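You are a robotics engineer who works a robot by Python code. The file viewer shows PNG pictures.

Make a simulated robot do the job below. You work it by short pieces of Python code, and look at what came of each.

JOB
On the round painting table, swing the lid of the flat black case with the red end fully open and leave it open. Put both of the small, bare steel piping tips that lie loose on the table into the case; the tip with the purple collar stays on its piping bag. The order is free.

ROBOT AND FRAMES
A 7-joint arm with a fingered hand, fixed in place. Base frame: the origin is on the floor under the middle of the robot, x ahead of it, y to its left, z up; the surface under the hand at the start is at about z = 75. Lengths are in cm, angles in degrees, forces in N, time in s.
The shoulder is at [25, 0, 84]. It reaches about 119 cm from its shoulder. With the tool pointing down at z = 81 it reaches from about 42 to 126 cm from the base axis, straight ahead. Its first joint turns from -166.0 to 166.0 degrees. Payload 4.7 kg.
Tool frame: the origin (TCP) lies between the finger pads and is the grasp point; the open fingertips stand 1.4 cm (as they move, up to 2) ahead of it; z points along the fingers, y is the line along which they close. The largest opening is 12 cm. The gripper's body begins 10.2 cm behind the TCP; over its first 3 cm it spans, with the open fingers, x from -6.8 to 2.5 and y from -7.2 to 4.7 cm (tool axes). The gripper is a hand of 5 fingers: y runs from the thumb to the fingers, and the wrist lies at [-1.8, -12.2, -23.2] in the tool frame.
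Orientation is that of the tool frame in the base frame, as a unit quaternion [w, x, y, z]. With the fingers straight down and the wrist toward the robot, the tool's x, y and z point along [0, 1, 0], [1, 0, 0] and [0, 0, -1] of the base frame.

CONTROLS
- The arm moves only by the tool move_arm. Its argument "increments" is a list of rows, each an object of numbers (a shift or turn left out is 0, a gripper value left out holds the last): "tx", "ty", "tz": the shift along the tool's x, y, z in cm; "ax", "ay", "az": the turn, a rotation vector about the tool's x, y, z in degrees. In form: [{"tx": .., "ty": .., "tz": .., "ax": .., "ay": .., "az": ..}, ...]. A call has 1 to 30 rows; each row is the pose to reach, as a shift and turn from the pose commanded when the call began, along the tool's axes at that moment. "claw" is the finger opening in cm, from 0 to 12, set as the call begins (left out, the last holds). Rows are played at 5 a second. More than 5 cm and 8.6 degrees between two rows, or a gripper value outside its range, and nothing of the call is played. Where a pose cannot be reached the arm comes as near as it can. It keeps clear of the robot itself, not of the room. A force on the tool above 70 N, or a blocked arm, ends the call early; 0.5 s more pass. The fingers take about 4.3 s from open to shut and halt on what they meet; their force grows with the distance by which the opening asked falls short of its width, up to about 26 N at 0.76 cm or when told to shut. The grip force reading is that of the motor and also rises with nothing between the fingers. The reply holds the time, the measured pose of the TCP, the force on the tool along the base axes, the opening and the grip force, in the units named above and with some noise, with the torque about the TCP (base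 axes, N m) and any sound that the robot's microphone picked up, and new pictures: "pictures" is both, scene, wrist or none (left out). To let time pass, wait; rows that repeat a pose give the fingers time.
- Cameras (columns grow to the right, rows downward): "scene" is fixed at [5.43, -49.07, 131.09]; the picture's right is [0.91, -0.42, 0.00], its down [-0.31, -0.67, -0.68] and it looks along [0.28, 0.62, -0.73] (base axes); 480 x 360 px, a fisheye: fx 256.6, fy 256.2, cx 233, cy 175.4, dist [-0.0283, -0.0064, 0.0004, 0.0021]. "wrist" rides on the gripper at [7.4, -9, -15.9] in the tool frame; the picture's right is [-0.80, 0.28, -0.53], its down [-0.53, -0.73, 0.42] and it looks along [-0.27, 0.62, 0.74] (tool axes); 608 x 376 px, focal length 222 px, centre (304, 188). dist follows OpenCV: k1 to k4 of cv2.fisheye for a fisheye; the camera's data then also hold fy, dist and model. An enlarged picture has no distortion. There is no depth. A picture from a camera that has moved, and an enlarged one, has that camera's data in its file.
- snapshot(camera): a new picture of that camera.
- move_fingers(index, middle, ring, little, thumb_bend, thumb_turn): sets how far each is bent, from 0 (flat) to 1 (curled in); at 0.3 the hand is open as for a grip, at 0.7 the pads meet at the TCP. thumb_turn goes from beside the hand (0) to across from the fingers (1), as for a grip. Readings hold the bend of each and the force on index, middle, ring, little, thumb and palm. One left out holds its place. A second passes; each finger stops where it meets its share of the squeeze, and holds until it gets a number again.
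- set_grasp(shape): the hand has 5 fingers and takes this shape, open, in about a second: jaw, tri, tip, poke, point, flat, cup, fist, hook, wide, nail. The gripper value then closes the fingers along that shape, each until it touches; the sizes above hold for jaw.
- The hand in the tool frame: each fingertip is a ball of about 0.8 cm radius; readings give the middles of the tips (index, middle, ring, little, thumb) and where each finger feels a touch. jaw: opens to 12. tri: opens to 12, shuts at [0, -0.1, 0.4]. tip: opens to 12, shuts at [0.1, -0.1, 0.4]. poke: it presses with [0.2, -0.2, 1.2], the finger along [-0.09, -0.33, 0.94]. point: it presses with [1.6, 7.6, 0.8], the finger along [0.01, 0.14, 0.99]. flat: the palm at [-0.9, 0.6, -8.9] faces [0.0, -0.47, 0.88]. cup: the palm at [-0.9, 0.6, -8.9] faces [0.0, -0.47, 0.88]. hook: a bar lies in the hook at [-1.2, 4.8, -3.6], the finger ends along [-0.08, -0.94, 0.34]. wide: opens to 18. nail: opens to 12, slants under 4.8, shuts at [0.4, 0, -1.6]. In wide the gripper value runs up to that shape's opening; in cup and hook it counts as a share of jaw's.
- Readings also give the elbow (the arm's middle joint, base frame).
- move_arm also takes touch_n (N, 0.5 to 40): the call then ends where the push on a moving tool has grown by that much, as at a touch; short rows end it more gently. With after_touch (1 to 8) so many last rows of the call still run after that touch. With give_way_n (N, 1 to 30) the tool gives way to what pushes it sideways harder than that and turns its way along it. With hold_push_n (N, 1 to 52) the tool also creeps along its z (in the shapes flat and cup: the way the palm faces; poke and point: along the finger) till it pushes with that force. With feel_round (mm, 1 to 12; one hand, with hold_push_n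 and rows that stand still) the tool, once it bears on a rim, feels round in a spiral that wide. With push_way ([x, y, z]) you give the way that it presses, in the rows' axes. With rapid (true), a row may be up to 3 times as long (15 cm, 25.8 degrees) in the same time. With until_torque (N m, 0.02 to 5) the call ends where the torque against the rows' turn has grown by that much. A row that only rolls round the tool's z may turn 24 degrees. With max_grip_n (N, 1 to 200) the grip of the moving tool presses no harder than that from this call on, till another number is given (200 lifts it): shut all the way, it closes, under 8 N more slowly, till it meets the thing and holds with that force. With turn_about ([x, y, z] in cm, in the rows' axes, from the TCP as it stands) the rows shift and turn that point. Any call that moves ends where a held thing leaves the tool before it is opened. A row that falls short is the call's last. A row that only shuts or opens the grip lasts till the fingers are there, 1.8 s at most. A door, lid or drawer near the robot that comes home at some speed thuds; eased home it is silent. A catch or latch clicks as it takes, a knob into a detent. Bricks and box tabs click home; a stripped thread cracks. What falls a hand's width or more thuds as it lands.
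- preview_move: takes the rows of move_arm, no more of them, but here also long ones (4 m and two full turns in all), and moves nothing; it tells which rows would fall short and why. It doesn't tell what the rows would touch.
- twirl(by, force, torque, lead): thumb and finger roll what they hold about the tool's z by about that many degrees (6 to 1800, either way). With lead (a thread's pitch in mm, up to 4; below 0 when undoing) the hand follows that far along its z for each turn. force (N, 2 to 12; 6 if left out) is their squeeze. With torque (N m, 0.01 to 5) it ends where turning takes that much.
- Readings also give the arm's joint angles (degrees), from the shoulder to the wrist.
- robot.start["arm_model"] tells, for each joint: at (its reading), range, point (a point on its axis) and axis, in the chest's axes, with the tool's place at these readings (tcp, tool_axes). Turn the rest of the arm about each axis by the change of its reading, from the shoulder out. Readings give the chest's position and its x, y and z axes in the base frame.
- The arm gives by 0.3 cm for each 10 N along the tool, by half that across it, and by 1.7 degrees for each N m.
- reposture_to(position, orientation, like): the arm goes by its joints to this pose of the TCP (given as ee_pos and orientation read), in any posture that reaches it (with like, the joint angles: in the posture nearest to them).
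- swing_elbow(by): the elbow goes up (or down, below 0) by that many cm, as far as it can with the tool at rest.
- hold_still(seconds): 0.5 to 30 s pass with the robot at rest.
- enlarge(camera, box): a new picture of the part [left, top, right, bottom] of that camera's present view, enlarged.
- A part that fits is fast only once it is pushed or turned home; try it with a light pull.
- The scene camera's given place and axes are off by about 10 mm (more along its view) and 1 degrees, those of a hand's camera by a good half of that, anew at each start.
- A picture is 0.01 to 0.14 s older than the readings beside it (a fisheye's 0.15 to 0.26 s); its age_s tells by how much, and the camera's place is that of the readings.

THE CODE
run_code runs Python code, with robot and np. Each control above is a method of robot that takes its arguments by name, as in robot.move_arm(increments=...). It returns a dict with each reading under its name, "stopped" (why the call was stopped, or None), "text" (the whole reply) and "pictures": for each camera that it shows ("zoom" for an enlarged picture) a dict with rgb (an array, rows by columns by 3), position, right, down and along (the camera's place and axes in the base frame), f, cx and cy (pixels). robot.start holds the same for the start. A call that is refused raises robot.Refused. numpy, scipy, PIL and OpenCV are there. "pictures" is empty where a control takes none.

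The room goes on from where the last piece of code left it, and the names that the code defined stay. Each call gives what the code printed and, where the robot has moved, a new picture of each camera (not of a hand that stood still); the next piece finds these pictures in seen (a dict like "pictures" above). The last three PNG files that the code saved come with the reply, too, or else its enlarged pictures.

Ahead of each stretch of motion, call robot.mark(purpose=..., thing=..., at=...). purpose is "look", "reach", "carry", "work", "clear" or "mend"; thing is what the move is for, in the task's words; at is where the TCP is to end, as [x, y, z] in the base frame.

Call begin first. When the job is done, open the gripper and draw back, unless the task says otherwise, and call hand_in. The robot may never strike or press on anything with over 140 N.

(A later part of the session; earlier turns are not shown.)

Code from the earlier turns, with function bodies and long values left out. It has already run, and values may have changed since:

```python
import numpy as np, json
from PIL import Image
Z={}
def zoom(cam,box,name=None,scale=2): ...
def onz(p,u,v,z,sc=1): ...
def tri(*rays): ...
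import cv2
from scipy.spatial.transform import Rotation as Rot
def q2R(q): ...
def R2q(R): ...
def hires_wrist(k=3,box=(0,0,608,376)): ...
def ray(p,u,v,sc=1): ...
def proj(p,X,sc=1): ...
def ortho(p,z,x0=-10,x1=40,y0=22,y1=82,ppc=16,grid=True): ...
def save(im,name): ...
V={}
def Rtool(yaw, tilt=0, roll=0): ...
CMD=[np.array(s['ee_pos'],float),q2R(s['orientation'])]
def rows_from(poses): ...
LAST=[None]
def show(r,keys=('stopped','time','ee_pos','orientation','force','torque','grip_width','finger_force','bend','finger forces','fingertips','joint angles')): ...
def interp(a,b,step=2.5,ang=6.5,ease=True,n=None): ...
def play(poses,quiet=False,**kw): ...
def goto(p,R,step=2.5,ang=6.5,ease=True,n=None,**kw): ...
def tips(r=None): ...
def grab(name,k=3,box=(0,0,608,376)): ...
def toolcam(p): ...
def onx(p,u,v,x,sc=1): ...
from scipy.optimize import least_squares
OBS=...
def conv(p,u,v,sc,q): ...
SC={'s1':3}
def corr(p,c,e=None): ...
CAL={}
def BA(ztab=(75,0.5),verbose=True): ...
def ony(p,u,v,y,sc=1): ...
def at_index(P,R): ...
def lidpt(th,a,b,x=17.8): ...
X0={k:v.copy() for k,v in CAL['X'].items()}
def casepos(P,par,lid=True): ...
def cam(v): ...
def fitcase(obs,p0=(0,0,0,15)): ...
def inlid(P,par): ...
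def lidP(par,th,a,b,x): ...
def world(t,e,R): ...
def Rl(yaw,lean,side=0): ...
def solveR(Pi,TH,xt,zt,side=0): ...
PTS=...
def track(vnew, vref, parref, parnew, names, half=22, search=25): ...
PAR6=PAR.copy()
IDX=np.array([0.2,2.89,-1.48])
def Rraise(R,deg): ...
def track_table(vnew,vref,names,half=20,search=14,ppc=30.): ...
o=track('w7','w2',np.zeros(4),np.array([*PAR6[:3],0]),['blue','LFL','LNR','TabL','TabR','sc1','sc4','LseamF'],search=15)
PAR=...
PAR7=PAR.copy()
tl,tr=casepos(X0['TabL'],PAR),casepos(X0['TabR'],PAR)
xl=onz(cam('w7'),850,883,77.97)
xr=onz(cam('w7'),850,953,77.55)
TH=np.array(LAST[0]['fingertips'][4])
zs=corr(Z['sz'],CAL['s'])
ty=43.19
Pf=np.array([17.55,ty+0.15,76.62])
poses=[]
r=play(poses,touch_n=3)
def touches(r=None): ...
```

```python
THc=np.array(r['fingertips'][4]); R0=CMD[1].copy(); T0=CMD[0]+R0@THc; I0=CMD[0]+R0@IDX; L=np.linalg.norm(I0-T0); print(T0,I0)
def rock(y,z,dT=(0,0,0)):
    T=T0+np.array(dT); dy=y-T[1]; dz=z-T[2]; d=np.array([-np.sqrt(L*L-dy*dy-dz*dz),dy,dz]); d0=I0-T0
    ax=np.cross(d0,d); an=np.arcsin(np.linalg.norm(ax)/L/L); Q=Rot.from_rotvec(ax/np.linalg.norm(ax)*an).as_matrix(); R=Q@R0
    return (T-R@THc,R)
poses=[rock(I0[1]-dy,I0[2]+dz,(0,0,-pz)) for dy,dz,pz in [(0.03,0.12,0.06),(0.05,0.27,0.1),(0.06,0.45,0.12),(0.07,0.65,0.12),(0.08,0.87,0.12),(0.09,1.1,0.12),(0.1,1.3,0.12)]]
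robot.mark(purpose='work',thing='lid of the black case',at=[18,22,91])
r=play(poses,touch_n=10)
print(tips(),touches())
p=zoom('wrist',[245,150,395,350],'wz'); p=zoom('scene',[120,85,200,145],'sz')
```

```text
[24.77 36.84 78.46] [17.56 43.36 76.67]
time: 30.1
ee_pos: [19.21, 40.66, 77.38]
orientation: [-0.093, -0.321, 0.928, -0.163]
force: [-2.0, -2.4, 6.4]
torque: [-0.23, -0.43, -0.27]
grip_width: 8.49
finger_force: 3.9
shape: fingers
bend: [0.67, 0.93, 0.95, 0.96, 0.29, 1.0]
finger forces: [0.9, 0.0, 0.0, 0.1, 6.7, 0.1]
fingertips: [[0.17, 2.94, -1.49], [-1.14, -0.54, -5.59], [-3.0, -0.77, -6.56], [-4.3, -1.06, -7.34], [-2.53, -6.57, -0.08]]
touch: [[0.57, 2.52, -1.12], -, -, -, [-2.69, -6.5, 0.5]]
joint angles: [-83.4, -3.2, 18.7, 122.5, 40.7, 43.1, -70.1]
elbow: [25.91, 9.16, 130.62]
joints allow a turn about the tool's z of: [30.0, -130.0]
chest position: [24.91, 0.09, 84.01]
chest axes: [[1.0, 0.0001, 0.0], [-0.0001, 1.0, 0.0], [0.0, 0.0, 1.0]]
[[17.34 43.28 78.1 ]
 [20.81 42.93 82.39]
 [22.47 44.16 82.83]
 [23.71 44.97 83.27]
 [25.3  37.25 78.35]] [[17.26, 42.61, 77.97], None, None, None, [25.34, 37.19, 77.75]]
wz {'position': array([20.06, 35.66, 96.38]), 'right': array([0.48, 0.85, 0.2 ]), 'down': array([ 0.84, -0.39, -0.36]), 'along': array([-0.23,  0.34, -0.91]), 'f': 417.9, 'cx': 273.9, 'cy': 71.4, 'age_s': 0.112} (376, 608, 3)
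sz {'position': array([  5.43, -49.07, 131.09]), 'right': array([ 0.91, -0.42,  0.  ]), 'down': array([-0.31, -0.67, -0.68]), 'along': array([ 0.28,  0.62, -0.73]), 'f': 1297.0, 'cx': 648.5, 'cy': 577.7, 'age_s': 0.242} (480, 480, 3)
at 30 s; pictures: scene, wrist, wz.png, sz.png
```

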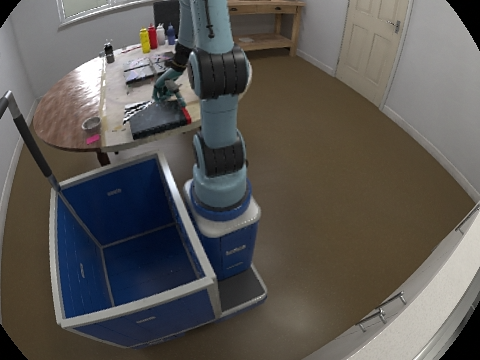

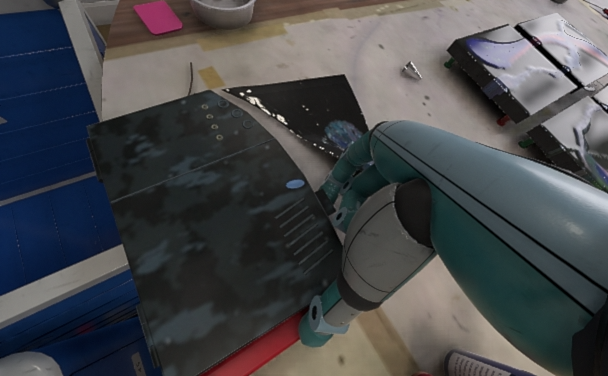

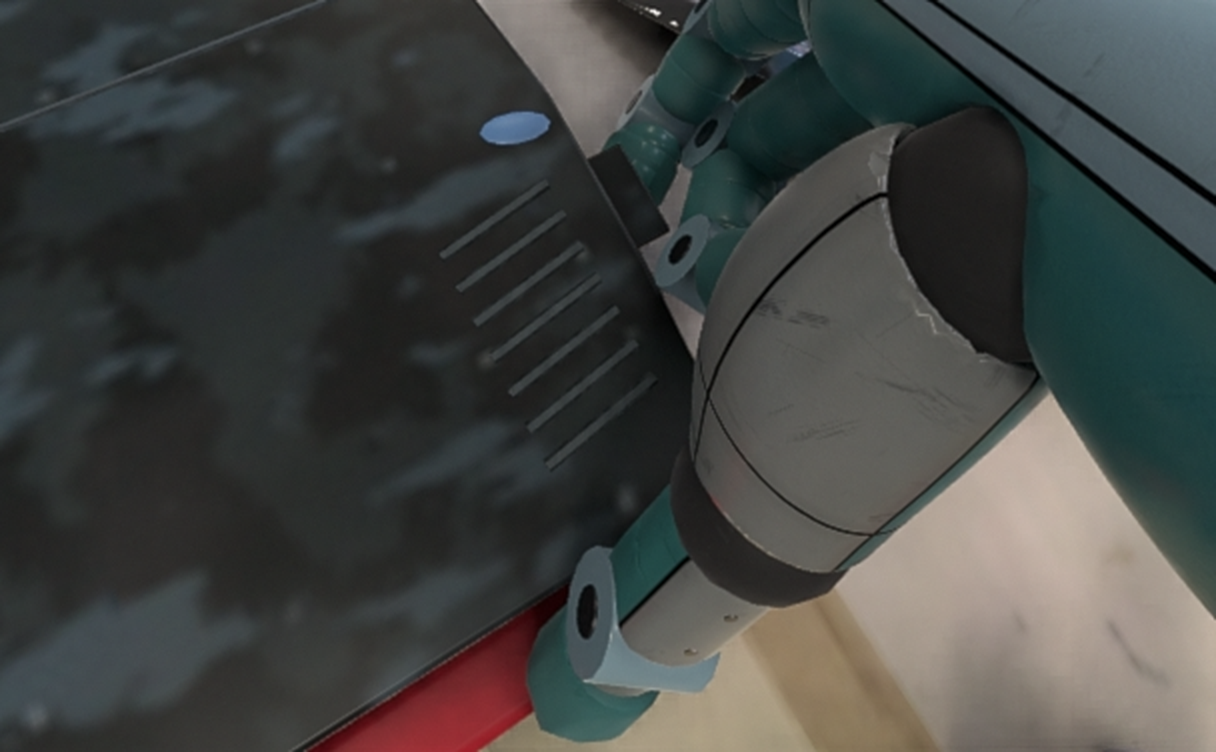

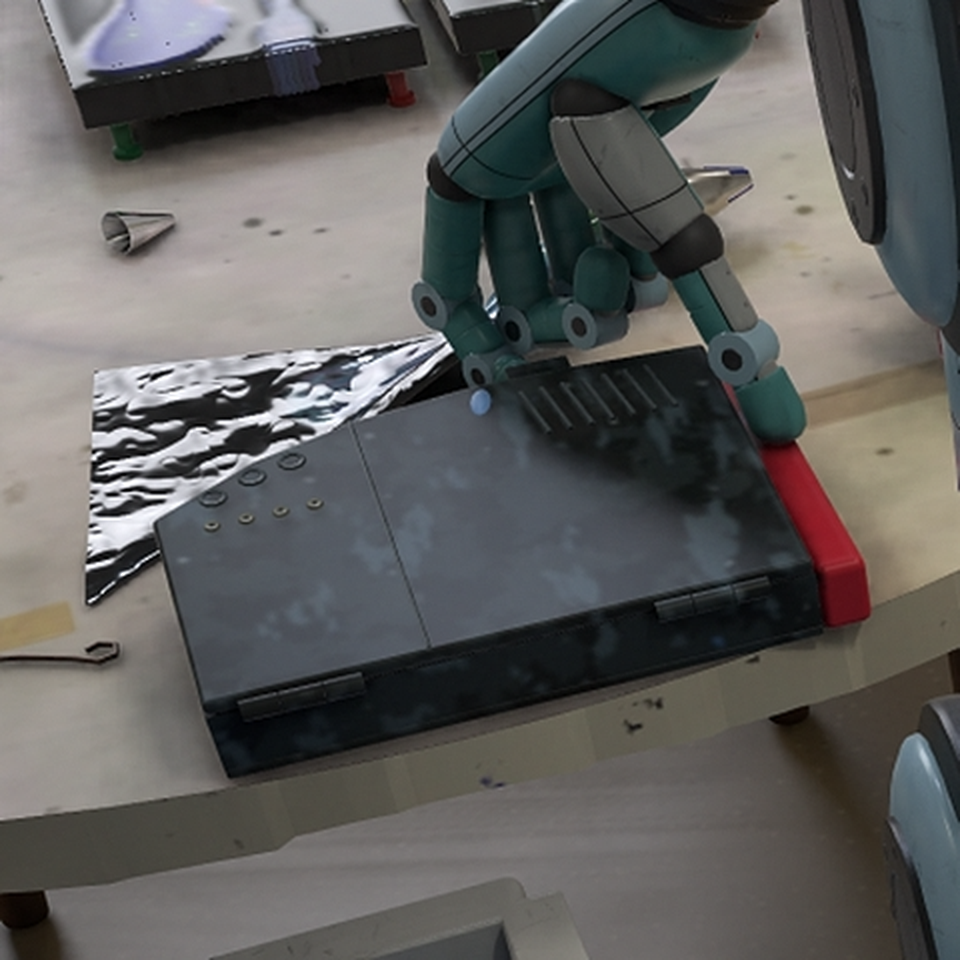

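```python
grab('w8'); save(V['w8']['rgb'],'w8h')
V['s8']=Z['sz']; SC['s8']=2
p=zoom('scene',[165,100,195,128],'sz2')
a=np.array(Image.open('sz2.png')).astype(float); save(np.clip(255*(a/255)**0.6,0,255).astype(np.uint8),'sz2')
o=track('w8','w7',np.array([*PAR7[:3],0]),np.array([*PAR7[:3],4.5]),['blue','LFL','sc1','sc4'],search=15)
PAR=fitcase({'w8':o,'s8':dict(blue=(480,402),LFL=(154,523),LFR=(703,346),sc1=(211,526),sc4=(315,504),bNL=(229,776),bNR=(822,631))},[*PAR7[:3],4])
print(inlid(tips(),PAR))
```

```text
sz2 {'position': array([  5.43, -49.07, 131.09]), 'right': array([ 0.91, -0.42,  0.  ]), 'down': array([-0.31, -0.67, -0.68]), 'along': array([ 0.28,  0.62, -0.73]), 'f': 1790.6, 'cx': 626.6, 'cy': 688.6, 'age_s': 0.242} (480, 480, 3)
blue 0.99 0.0 0.06666666666666667
LFL 0.78 0.5 0.3333333333333333
sc1 0.95 0.03333333333333333 0.06666666666666667
sc4 0.67 0.0 0.1
case [-0.39 -1.52 -1.44  3.83] res [  0.1   1.5 -11.1  -6.9   2.4   0.8   0.8   0.7  -0.3   0.3  -0.6   1.6
  -0.2  -1.3  -1.6  -0.9   0.7  -0.5   0.4  -0.3]
[[-0.36 15.49 -0.54]
 [ 3.12 15.52  3.76]
 [ 4.74 16.82  4.12]
 [ 5.97 17.68  4.5 ]
 [ 7.75  9.7   0.1 ]]
at 30 s; pictures: w8h.png, sz2.png
```

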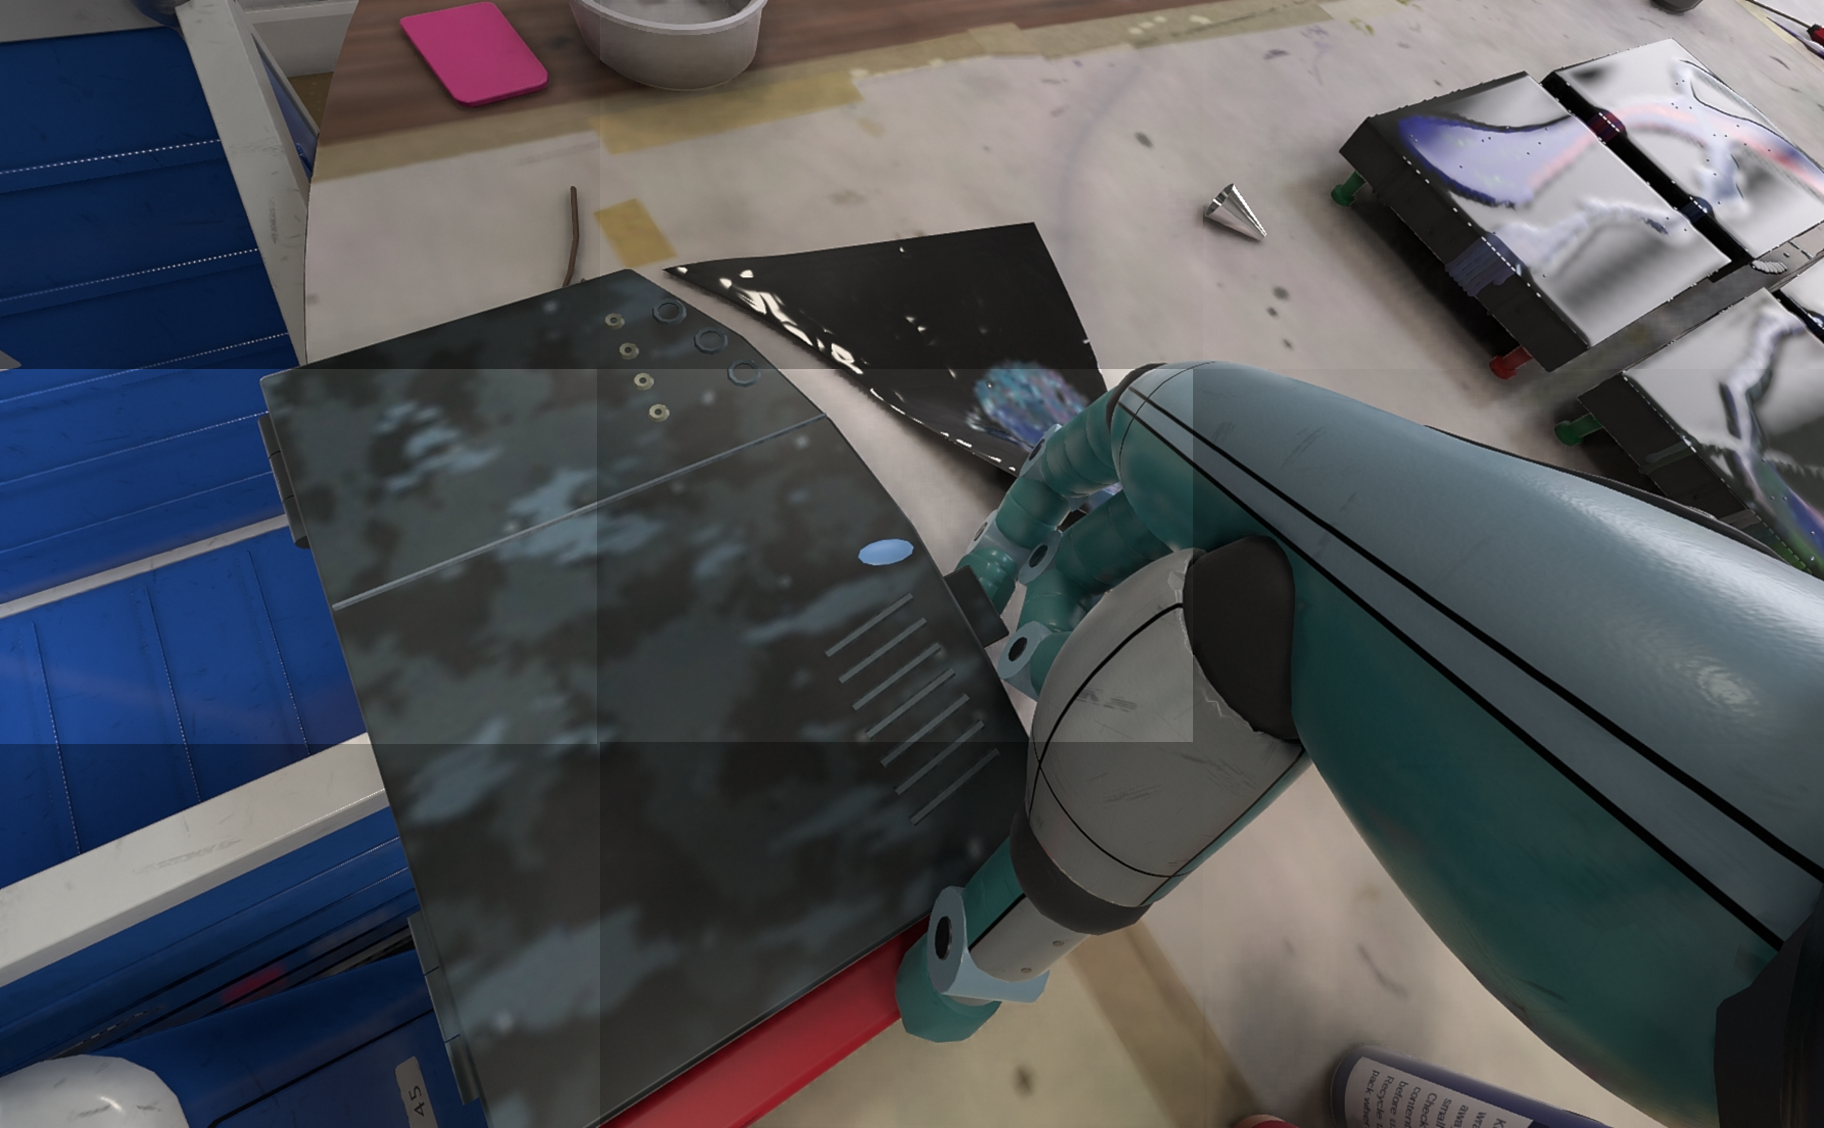

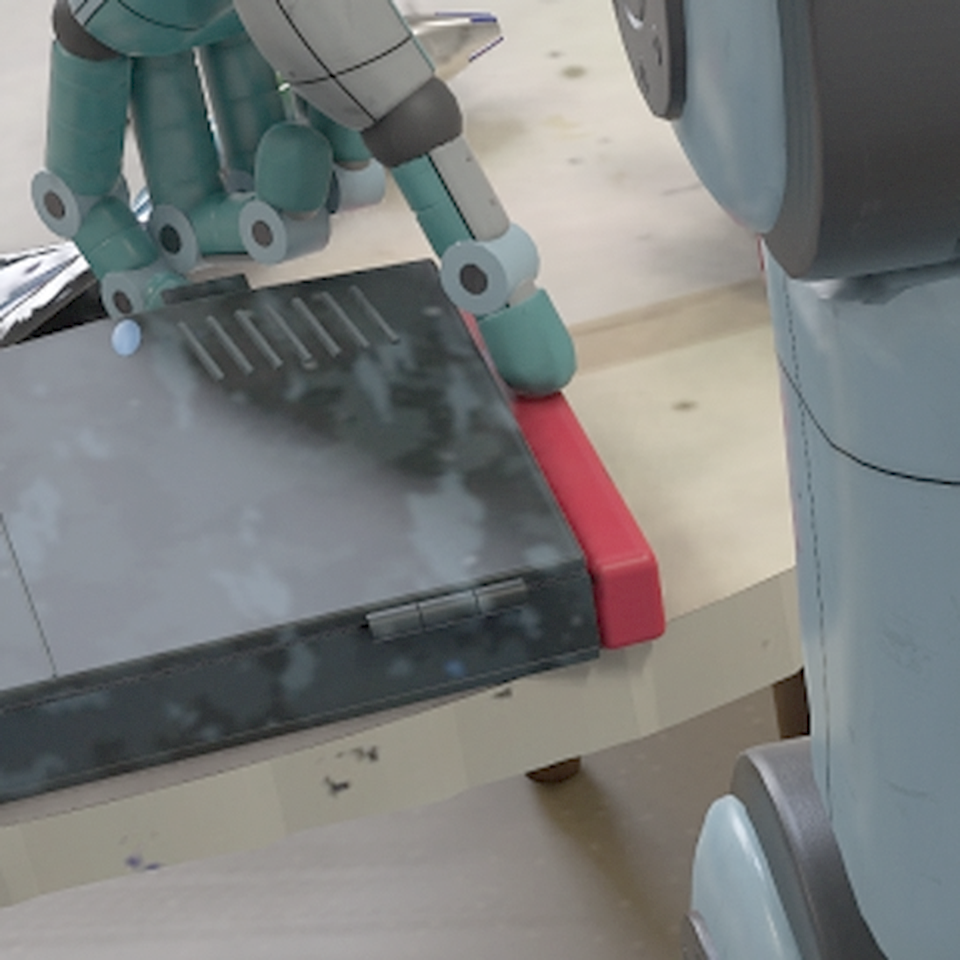

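```python
PAR8=PAR.copy()
Ic=CMD[0]+CMD[1]@IDX; print(inlid(Ic,PAR), CMD[0]+CMD[1]@TH)
f=lambda v:Rot.from_matrix(Rl(*v).T@CMD[1]).as_rotvec(); v0=least_squares(f,[128,22,-8]).x; print(v0)
a0=inlid(Ic,PAR)[1]
seq=[(5.3,0.0,24.6,78.15),(6.8,0.03,24.8,78.4),(8.3,0.07,24.95,79.0),(10,0.13,25.0,80.1),(12,0.2,24.9,81.4),(14.5,0.28,24.5,82.8),(17.5,0.38,23.9,84.0),(21,0.5,23.0,84.9)]
poses=[]
for i,(t,da,xt,zt) in enumerate(seq):
    P=lidP(PAR,t,a0-da,-0.56-0.015*i,-0.36+0.04*i); side=v0[2]*np.interp(t,[6.8,21],[1,0])
    v,R,T=solveR(P,TH,xt,zt,side); poses.append(at_index(P,R)); print(t,P,v,inlid(T,[*PAR[:3],t]))
print(robot.preview_move(increments=rows_from(poses))['text'])
```

```text
[-0.43 15.46 -0.66] [24.53 36.62 78.3 ]
[128.01  21.39   3.9 ]
5.3 [17.34 43.24 78.47] [128.37  15.95] [ 7.07  9.   -0.28]
6.8 [17.38 43.18 78.86] [129.9   15.32] [ 7.26  9.15 -0.29]
8.3 [17.42 43.1  79.24] [130.82  17.15] [7.41 9.28 0.06]
10 [17.45 42.99 79.67] [130.62  22.59] [7.46 9.38 0.88]
12 [17.49 42.84 80.17] [129.13  28.35] [7.37 9.47 1.87]
14.5 [17.52 42.64 80.79] [125.29  32.19] [6.98 9.42 2.94]
17.5 [17.56 42.36 81.52] [120.38  32.66] [6.4  9.2  3.81]
21 [17.59 41.99 82.34] [113.8   29.74] [5.53 8.71 4.48]
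every row is in reach
fingertips at the last pose, as now bent (base frame): [[17.7, 41.9, 82.3], [20.3, 41.7, 87.1], [22.1, 42.6, 87.8], [23.4, 43.3, 88.3], [24.0, 34.6, 84.8]]
at 30 s; pictures: scene, wrist
```

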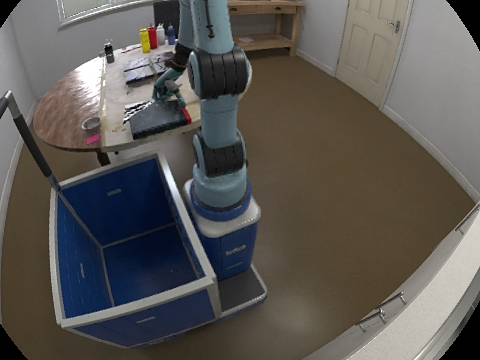

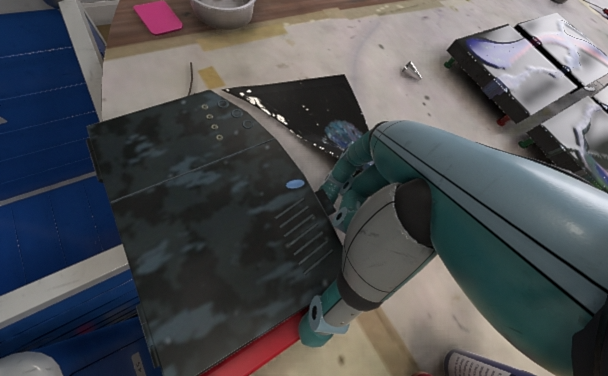

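```python
seq=[(4.8,0.0,24.65,78.35),(6.1,0.02,24.85,78.55),(7.7,0.06,25.0,79.2),(9.6,0.12,25.0,80.2),(11.8,0.2,24.9,81.4),(14.5,0.28,24.5,82.8),(17.5,0.38,23.9,84.0),(21,0.5,23.0,85.1)]
poses=[]
for i,(t,da,xt,zt) in enumerate(seq):
    P=lidP(PAR,t,a0-da,-0.62-0.01*i,-0.40+0.045*i); side=v0[2]*np.interp(t,[4,21],[0.6,0])
    v,R,T=solveR(P,TH,xt,zt,side); poses.append(at_index(P,R))
r=play(poses)
print(inlid(tips(),[*PAR[:3],21]),touches())
grab('w9'); save(V['w9']['rgb'],'w9h')
p=zoom('scene',[120,70,200,145],'sz'); V['s9']=p; SC['s9']=2
```

```text
time: 31.9
ee_pos: [19.61, 40.26, 79.99]
orientation: [-0.094, -0.322, 0.914, -0.226]
force: [-1.1, 0.1, -0.5]
torque: [0.02, 0.03, -0.02]
grip_width: 7.5
finger_force: 0.3
shape: fingers
bend: [0.67, 0.93, 0.95, 0.96, 0.34, 1.0]
finger forces: [0.4, 0.0, 0.0, 0.0, 0.0, 0.0]
fingertips: [[0.17, 2.94, -1.49], [-1.14, -0.54, -5.59], [-3.0, -0.77, -6.56], [-4.3, -1.06, -7.34], [-3.11, -5.35, -0.12]]
touch: [[0.56, 2.48, -1.99], -, -, -, -]
joint angles: [-84.5, -1.1, 15.6, 119.2, 31.2, 51.0, -59.3]
elbow: [26.04, 9.69, 130.45]
joints allow a turn about the tool's z of: [200.0, -130.0]
chest position: [24.92, 0.1, 84.01]
chest axes: [[1.0, 0.0, -0.0001], [0.0, 1.0, -0.0001], [0.0001, 0.0001, 1.0]]
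stopped in row 6: the held thing left the tool; the commanded pose is now the measured one
[[-0.03 15.09 -2.88]
 [ 3.28 17.    1.12]
 [ 4.86 18.39  0.96]
 [ 6.05 19.37  0.98]
 [ 7.83 11.25 -0.68]] [[17.66, 42.61, 81.04], None, None, None, None]
sz {'position': array([  5.43, -49.07, 131.09]), 'right': array([ 0.91, -0.42,  0.  ]), 'down': array([-0.31, -0.67, -0.68]), 'along': array([ 0.28,  0.62, -0.73]), 'f': 1263.3, 'cx': 644.2, 'cy': 616.9, 'age_s': 0.236} (480, 480, 3)
at 32 s; pictures: scene, wrist, w9h.png, sz.png
```

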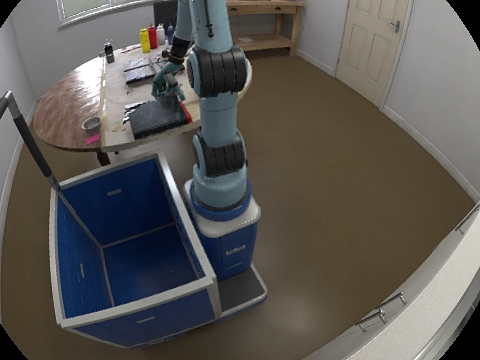

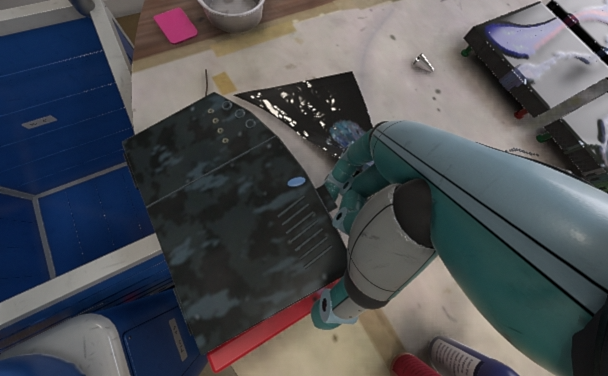

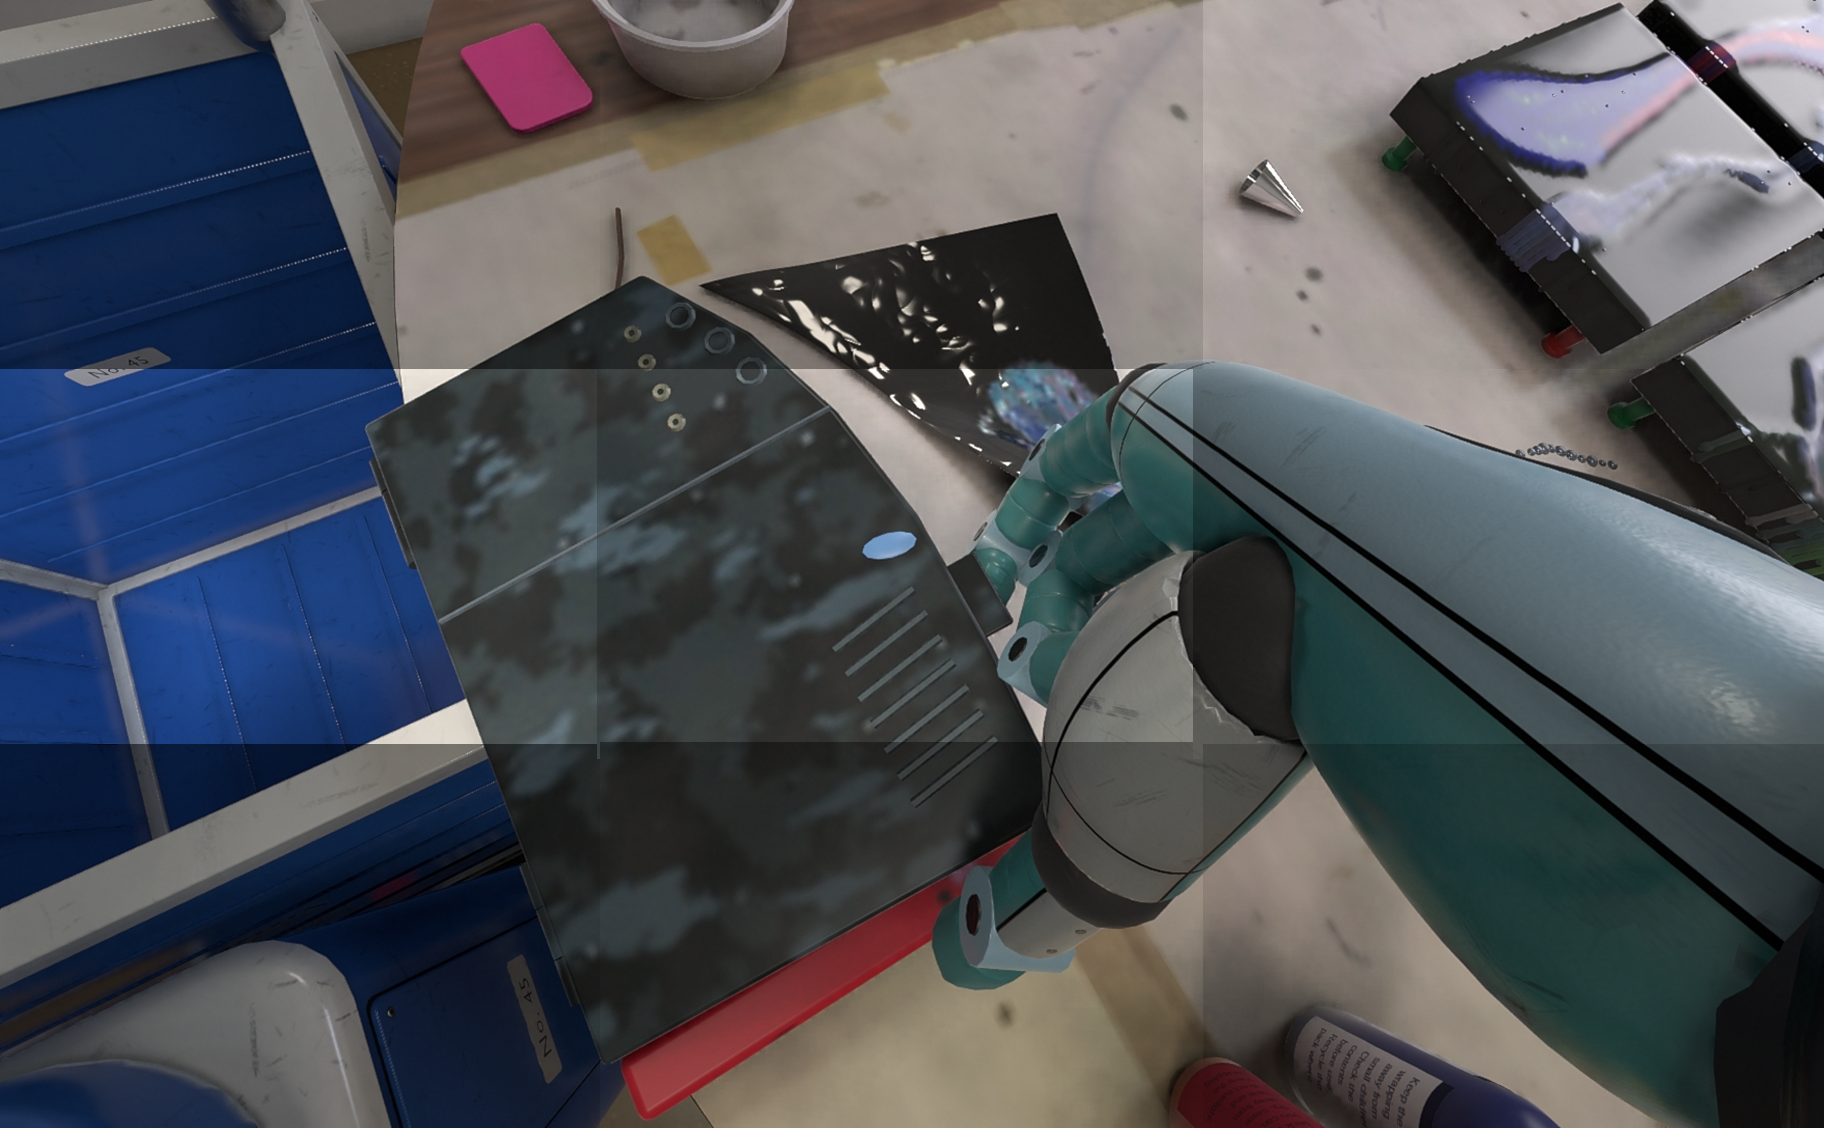

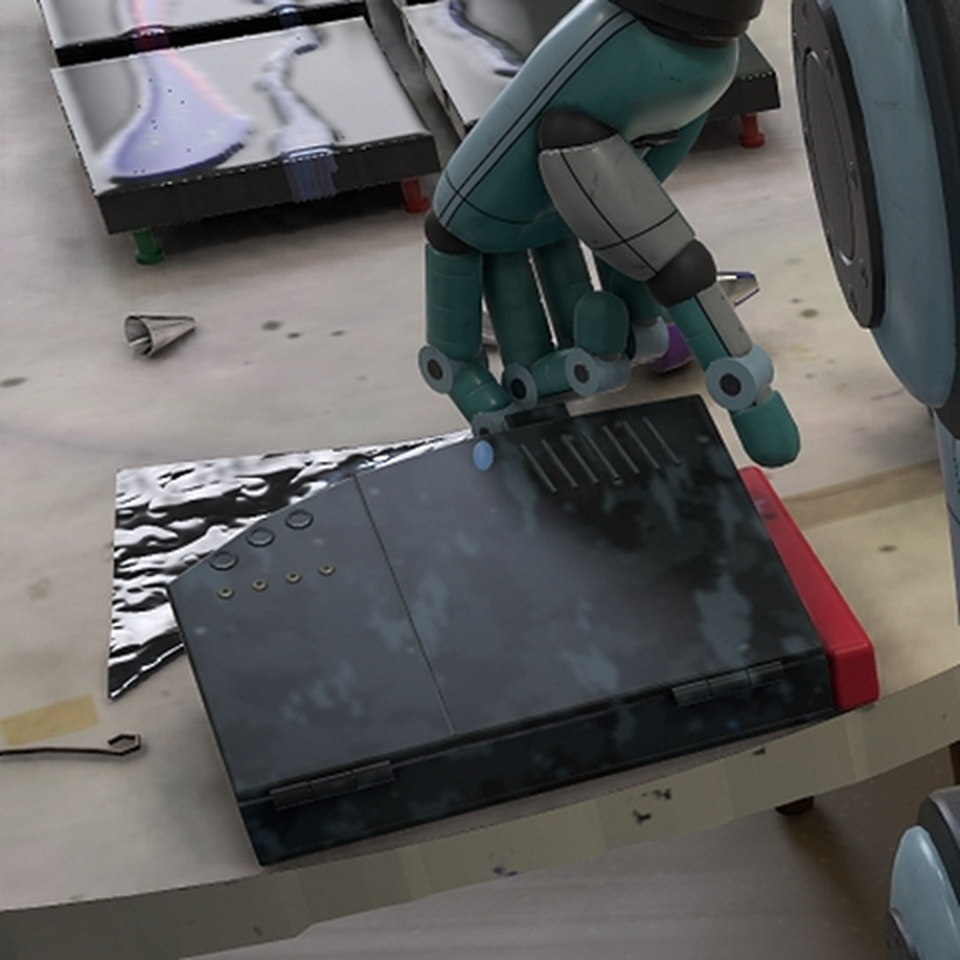

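```python
PAR=fitcase({'w9':dict(blue=(889,545),LFL=(644,277),LNL=(367,430),LNR=(605,1061),TabL=(972,556),TabR=(1013,622),sc1=(632,333),sc4=(676,422),LseamF=(828,411),LseamN=(443,621)),
 's9':dict(blue=(483,455),LFL=(166,586),LFR=(699,395),sc1=(225,593),sc4=(327,569),bNL=(260,866),bNR=(835,716))},[*PAR8[:3],13]); PAR9=PAR.copy()
print(inlid(tips(),PAR)); Ic=inlid(CMD[0]+CMD[1]@IDX,PAR); print(Ic)
f=lambda v:Rot.from_matrix(Rl(*v).T@CMD[1]).as_rotvec(); v0=least_squares(f,[128,22,-8]).x; print(v0)
t0=PAR[3]
ths=t0+np.cumsum([1.5,2.5,3,3.5,4,4,4,4,4,4,4,4,3.5,2.5])
def swing(t):
    a=np.interp(t,[t0,22,40,60],[Ic[1],Ic[1]-0.2,14.85,14.7]); b=np.interp(t,[t0,40,60],[Ic[2],-0.68,-0.72]); x=np.interp(t,[t0,60],[Ic[0],0.1])
    R=Rl(np.interp(t,[t0,18,58],[v0[0],v0[0]-3,90]),np.interp(t,[t0,18,40,60],[v0[1],31,29,25]),np.interp(t,[t0,40],[v0[2],0]))
    return at_index(lidP(PAR,t,a,b,x),R)
poses=[swing(t) for t in ths]
THn=np.array(r['fingertips'][4])
for t,(p_,R_) in zip(ths,poses):
    par=[*PAR[:3],t]; tabc=[R_.T@(casepos(X0[n],par)-p_) for n in('TabL','TabR')]
    print(round(t,1),inlid(p_+R_@THn,par),tabc)
print(robot.preview_move(increments=rows_from(poses))['text'])
```

```text
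case [ 0.16 -1.28  0.54 12.57] res [-1.2 -0.5 -2.4  0.7 -1.1 -3.7 -0.4 -1.8 -2.4 -2.8 -4.  -1.7  0.9 -0.1
  0.7 -0.8 -0.5  1.3  3.4 -3.8  2.1 -0.2  2.6  0.6  2.5  0.4  2.2 -2.2
  0.9 -1.   5.7 -1.8  1.  -3.4]
[[-0.06 15.12 -0.59]
 [ 3.27 16.3   3.68]
 [ 4.89 17.65  3.73]
 [ 6.11 18.58  3.91]
 [ 7.64 10.73  1.09]]
[-0.05 15.07 -0.56]
[128.38  28.3    1.71]
14.1 [ 7.58 10.69  1.34] [array([ 1.34,  3.34, -2.42]), array([-0.45,  1.98, -2.49])]
16.6 [ 7.48 10.65  1.76] [array([ 1.38,  3.29, -2.45]), array([-0.45,  1.97, -2.51])]
19.6 [ 7.31 10.58  2.25] [array([ 1.42,  3.22, -2.48]), array([-0.46,  1.98, -2.54])]
23.1 [ 7.03 10.47  2.82] [array([ 1.46,  3.13, -2.51]), array([-0.48,  1.99, -2.56])]
27.1 [ 6.69 10.48  3.46] [array([ 1.52,  2.98, -2.5 ]), array([-0.49,  1.97, -2.54])]
31.1 [ 6.33 10.57  4.09] [array([ 1.56,  2.82, -2.48]), array([-0.51,  1.94, -2.51])]
35.1 [ 5.93 10.73  4.7 ] [array([ 1.59,  2.67, -2.45]), array([-0.54,  1.92, -2.48])]
39.1 [ 5.52 10.96  5.28] [array([ 1.6 ,  2.51, -2.42]), array([-0.57,  1.9 , -2.44])]
43.1 [ 5.09 11.19  5.8 ] [array([ 1.6 ,  2.37, -2.4 ]), array([-0.6 ,  1.89, -2.43])]
47.1 [ 4.64 11.45  6.27] [array([ 1.59,  2.24, -2.39]), array([-0.64,  1.9 , -2.41])]
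51.1 [ 4.17 11.76  6.71] [array([ 1.56,  2.1 , -2.37]), array([-0.69,  1.9 , -2.39])]
55.1 [ 3.69 12.12  7.09] [array([ 1.52,  1.97, -2.35]), array([-0.73,  1.91, -2.37])]
58.6 [ 3.33 12.46  7.36] [array([ 1.49,  1.86, -2.33]), array([-0.76,  1.9 , -2.35])]
61.1 [ 3.33 12.76  7.43] [array([ 1.49,  1.83, -2.3 ]), array([-0.76,  1.87, -2.32])]
every row is in reach
fingertips at the last pose, as now bent (base frame): [[17.8, 35.7, 90.1], [19.1, 34.4, 95.2], [21.0, 34.5, 96.3], [22.3, 34.7, 97.1], [21.1, 27.6, 92.3]]
at 32 s; pictures: scene, wrist
```

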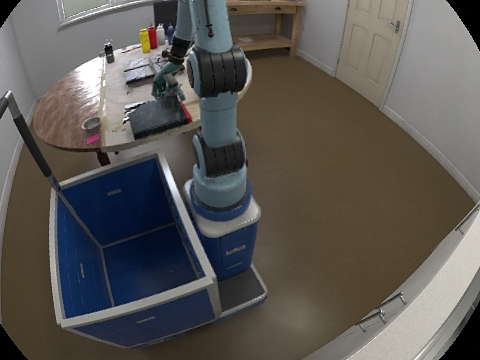

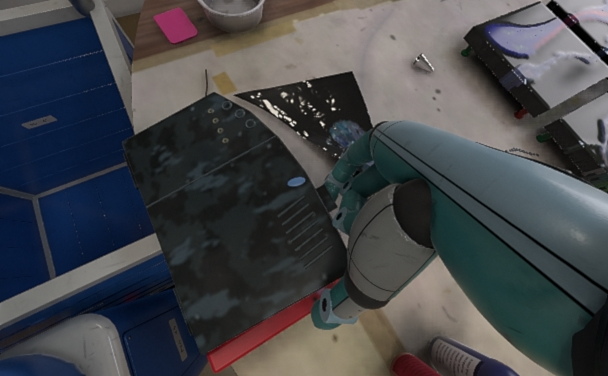

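```python
r=play(poses)
print(inlid(tips(),[*PAR[:3],61]),touches())
grab('w10'); save(V['w10']['rgb'],'w10h')
p=zoom('scene',[120,70,200,145],'sz'); V['s10']=p; SC['s10']=2
for n in('blue','LFL','LFR','sc1','sc4','bNL','bNR'): print(n,proj(cam('s10'),casepos(X0[n],[*PAR[:3],61],n[:2]!='bN'),2))
```

```text
time: 35.2
ee_pos: [18.06, 32.51, 89.95]
orientation: [0.001, 0.0, 0.976, -0.216]
force: [-0.1, 0.5, 0.8]
torque: [-0.01, 0.02, -0.02]
grip_width: 7.5
finger_force: 0.2
shape: fingers
bend: [0.67, 0.93, 0.95, 0.96, 0.34, 1.0]
finger forces: [0.1, 0.1, 0.0, 0.0, 0.0, 0.1]
fingertips: [[0.17, 2.94, -1.49], [-1.14, -0.54, -5.59], [-3.0, -0.77, -6.56], [-4.3, -1.06, -7.34], [-3.11, -5.35, -0.12]]
joint angles: [-99.6, -19.4, 7.7, 128.3, -2.6, 51.6, 10.9]
elbow: [26.56, -8.76, 131.48]
joints allow a turn about the tool's z of: [160.0, -180.0]
chest position: [24.92, 0.1, 84.01]
chest axes: [[1.0, 0.0, -0.0001], [0.0, 1.0, -0.0001], [0.0001, 0.0001, 1.0]]
[[ 0.1  14.67 -0.77]
 [ 1.39 18.51  3.01]
 [ 3.25 19.46  3.32]
 [ 4.55 20.21  3.68]
 [ 3.31 12.71  7.44]] []
sz {'position': array([  5.43, -49.07, 131.09]), 'right': array([ 0.91, -0.42,  0.  ]), 'down': array([-0.31, -0.67, -0.68]), 'along': array([ 0.28,  0.62, -0.73]), 'f': 1263.3, 'cx': 644.2, 'cy': 616.9, 'age_s': 0.244} (480, 480, 3)
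blue [477.55 319.9 ]
LFL [130.21 490.33]
LFR [720.41 246.1 ]
sc1 [199.95 510.14]
sc4 [309.95 485.99]
bNL [265.71 864.16]
bNR [835.96 712.63]
at 35 s; pictures: scene, wrist, w10h.png, sz.png
```

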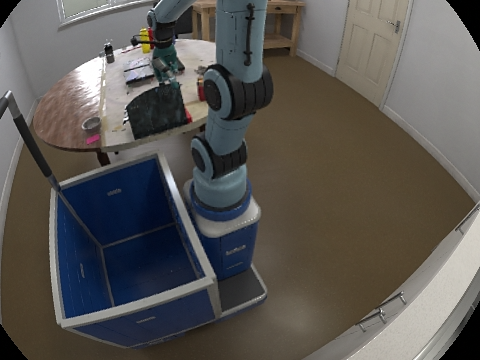

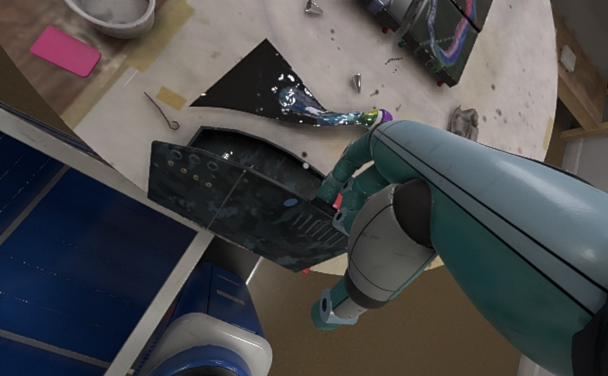

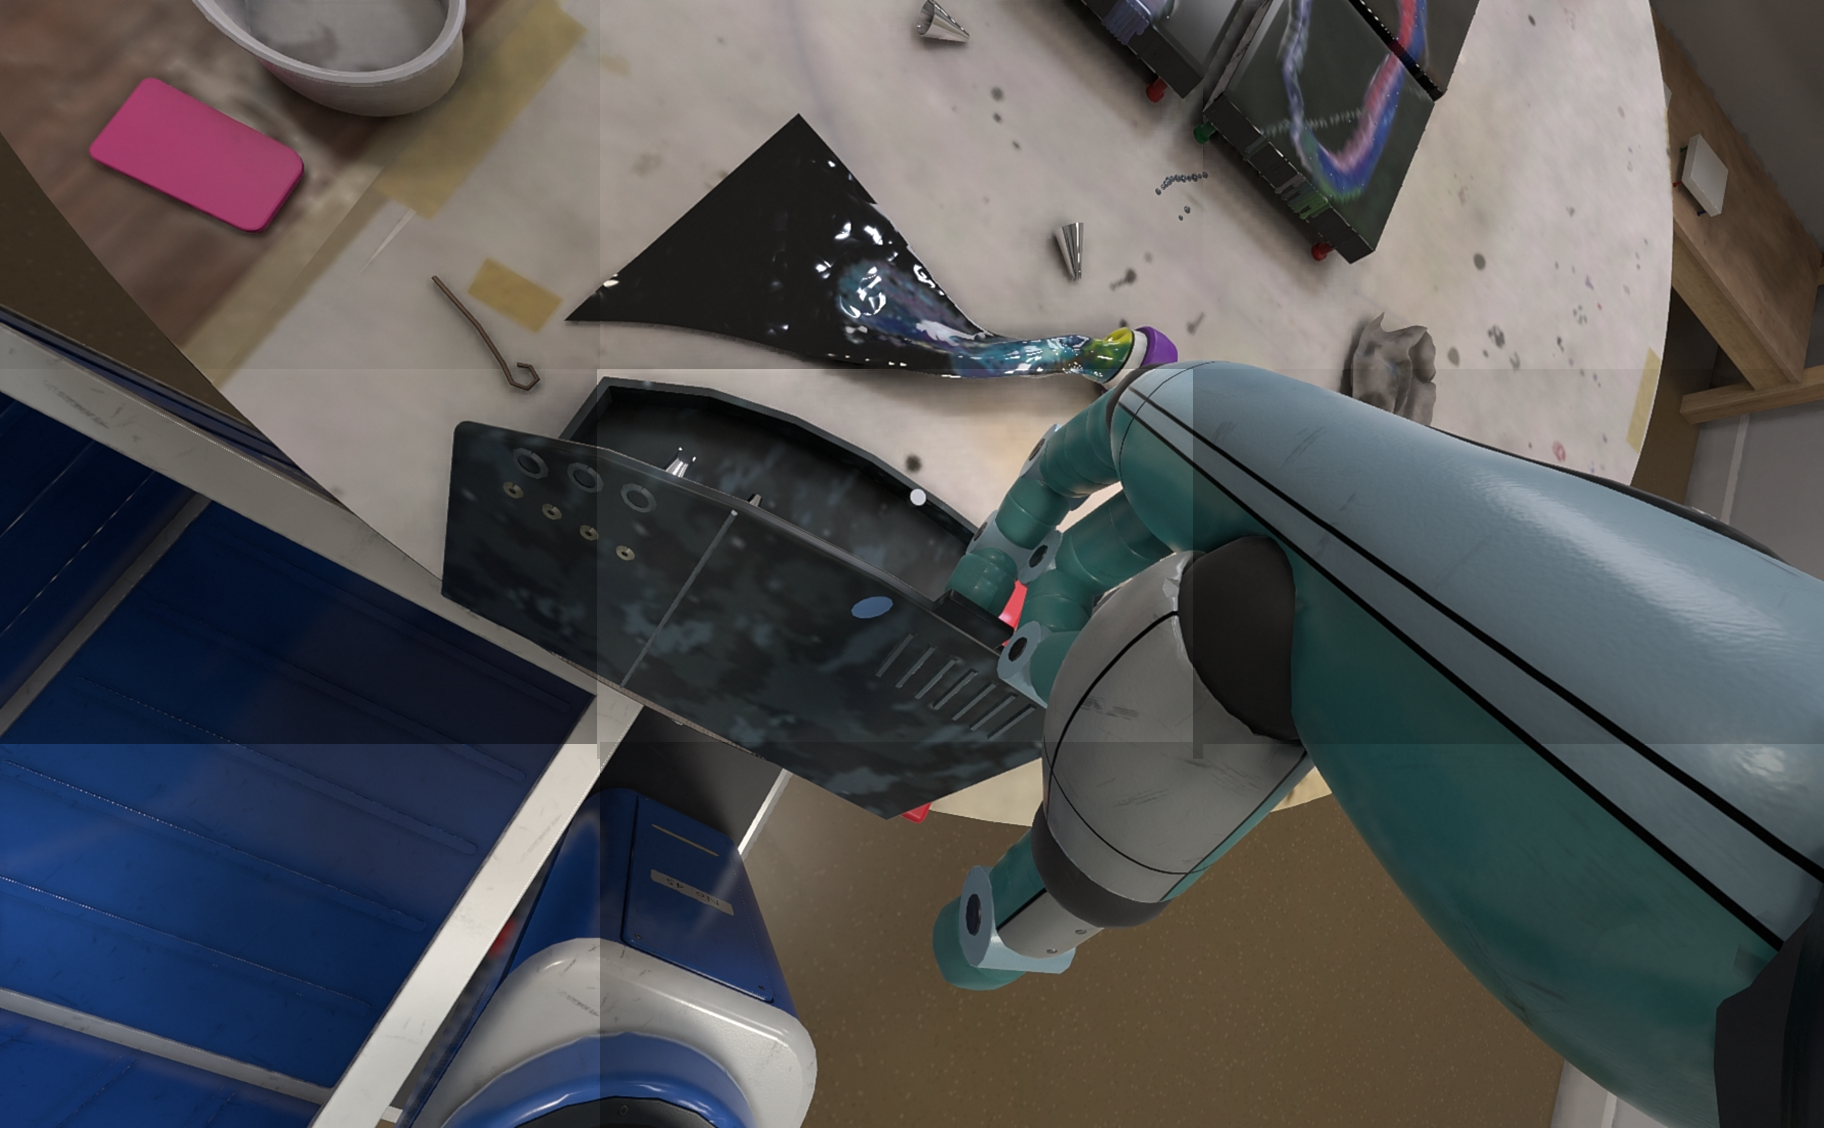

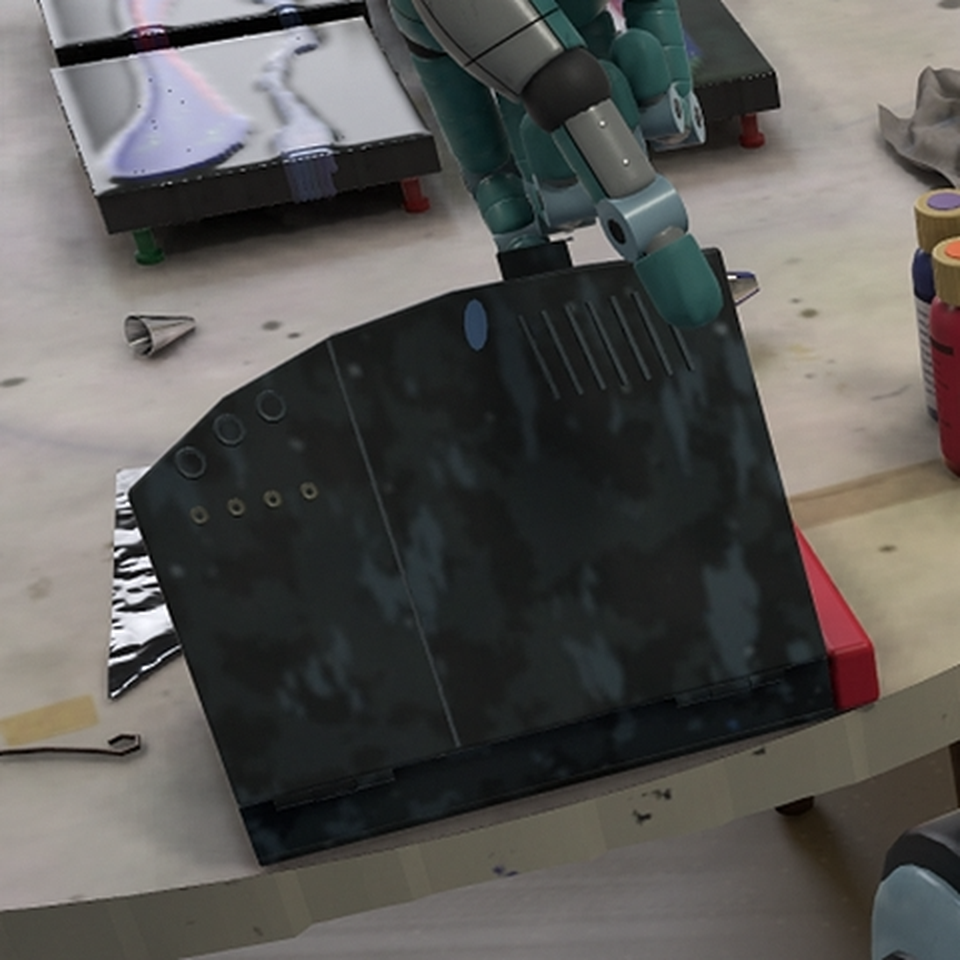

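```python
MID=np.array([0.2,0,-1.55])
def cage(phi,rad,tilt,x=0.15):
    R=Rtool(90+PAR[2],tilt); return (lidP(PAR,phi,rad,0,x)-R@MID,R)
m=inlid(CMD[0]+CMD[1]@MID,[*PAR[:3],0]); ph0=np.degrees(np.arctan2(m[2],m[1])); r0=np.hypot(m[1],m[2]); print(ph0,r0)
phs=np.linspace(ph0,101,13)[1:]
poses=[cage(p_,np.interp(p_,[ph0,101],[r0,14.55]),np.interp(p_,[ph0,101],[25,-7])) for p_ in phs]
for p_,(e,R_) in zip(phs,poses): print(round(p_,1),inlid(e+R_@IDX,[*PAR[:3],p_-8.4]),inlid(e+R_@np.array([0.17,-2.88,-1.62]),[*PAR[:3],p_+6.3]))
print(robot.preview_move(increments=rows_from(poses+[cage(113,14.5,-19),cage(125,14.5,-28),cage(137,14.5,-35)]))['text'])
```

```text
69.5299139827015 14.732089100979833
72.2 [ 0.15 14.69 -0.74] [ 0.18 15.24  1.2 ]
74.8 [ 0.15 14.67 -0.74] [ 0.18 15.22  1.2 ]
77.4 [ 0.15 14.66 -0.74] [ 0.18 15.2   1.21]
80.0 [ 0.15 14.65 -0.74] [ 0.18 15.18  1.21]
82.6 [ 0.15 14.64 -0.75] [ 0.18 15.17  1.21]
85.3 [ 0.15 14.62 -0.75] [ 0.18 15.15  1.21]
87.9 [ 0.15 14.61 -0.75] [ 0.18 15.13  1.21]
90.5 [ 0.15 14.6  -0.75] [ 0.18 15.11  1.22]
93.1 [ 0.15 14.58 -0.76] [ 0.18 15.1   1.22]
95.8 [ 0.15 14.57 -0.76] [ 0.18 15.08  1.22]
98.4 [ 0.15 14.56 -0.76] [ 0.18 15.06  1.22]
101.0 [ 0.15 14.55 -0.76] [ 0.18 15.05  1.22]
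would fall short: row 14, 15 (row 14: joint 1, 4 at its end (1 is at the shoulder); short by 1.5 cm and 5.0 degrees; no clear posture reaches the last pose from here; it does with the tool turned by [-15.0, 0.0, 0.0] degrees about the base axes)
fingertips at the last pose, as now bent (base frame): [[18.0, 19.7, 89.1], [19.4, 14.6, 90.5], [21.3, 13.8, 91.1], [22.6, 13.2, 91.7], [21.4, 13.8, 83.2]]
at 35 s; pictures: scene, wrist
```

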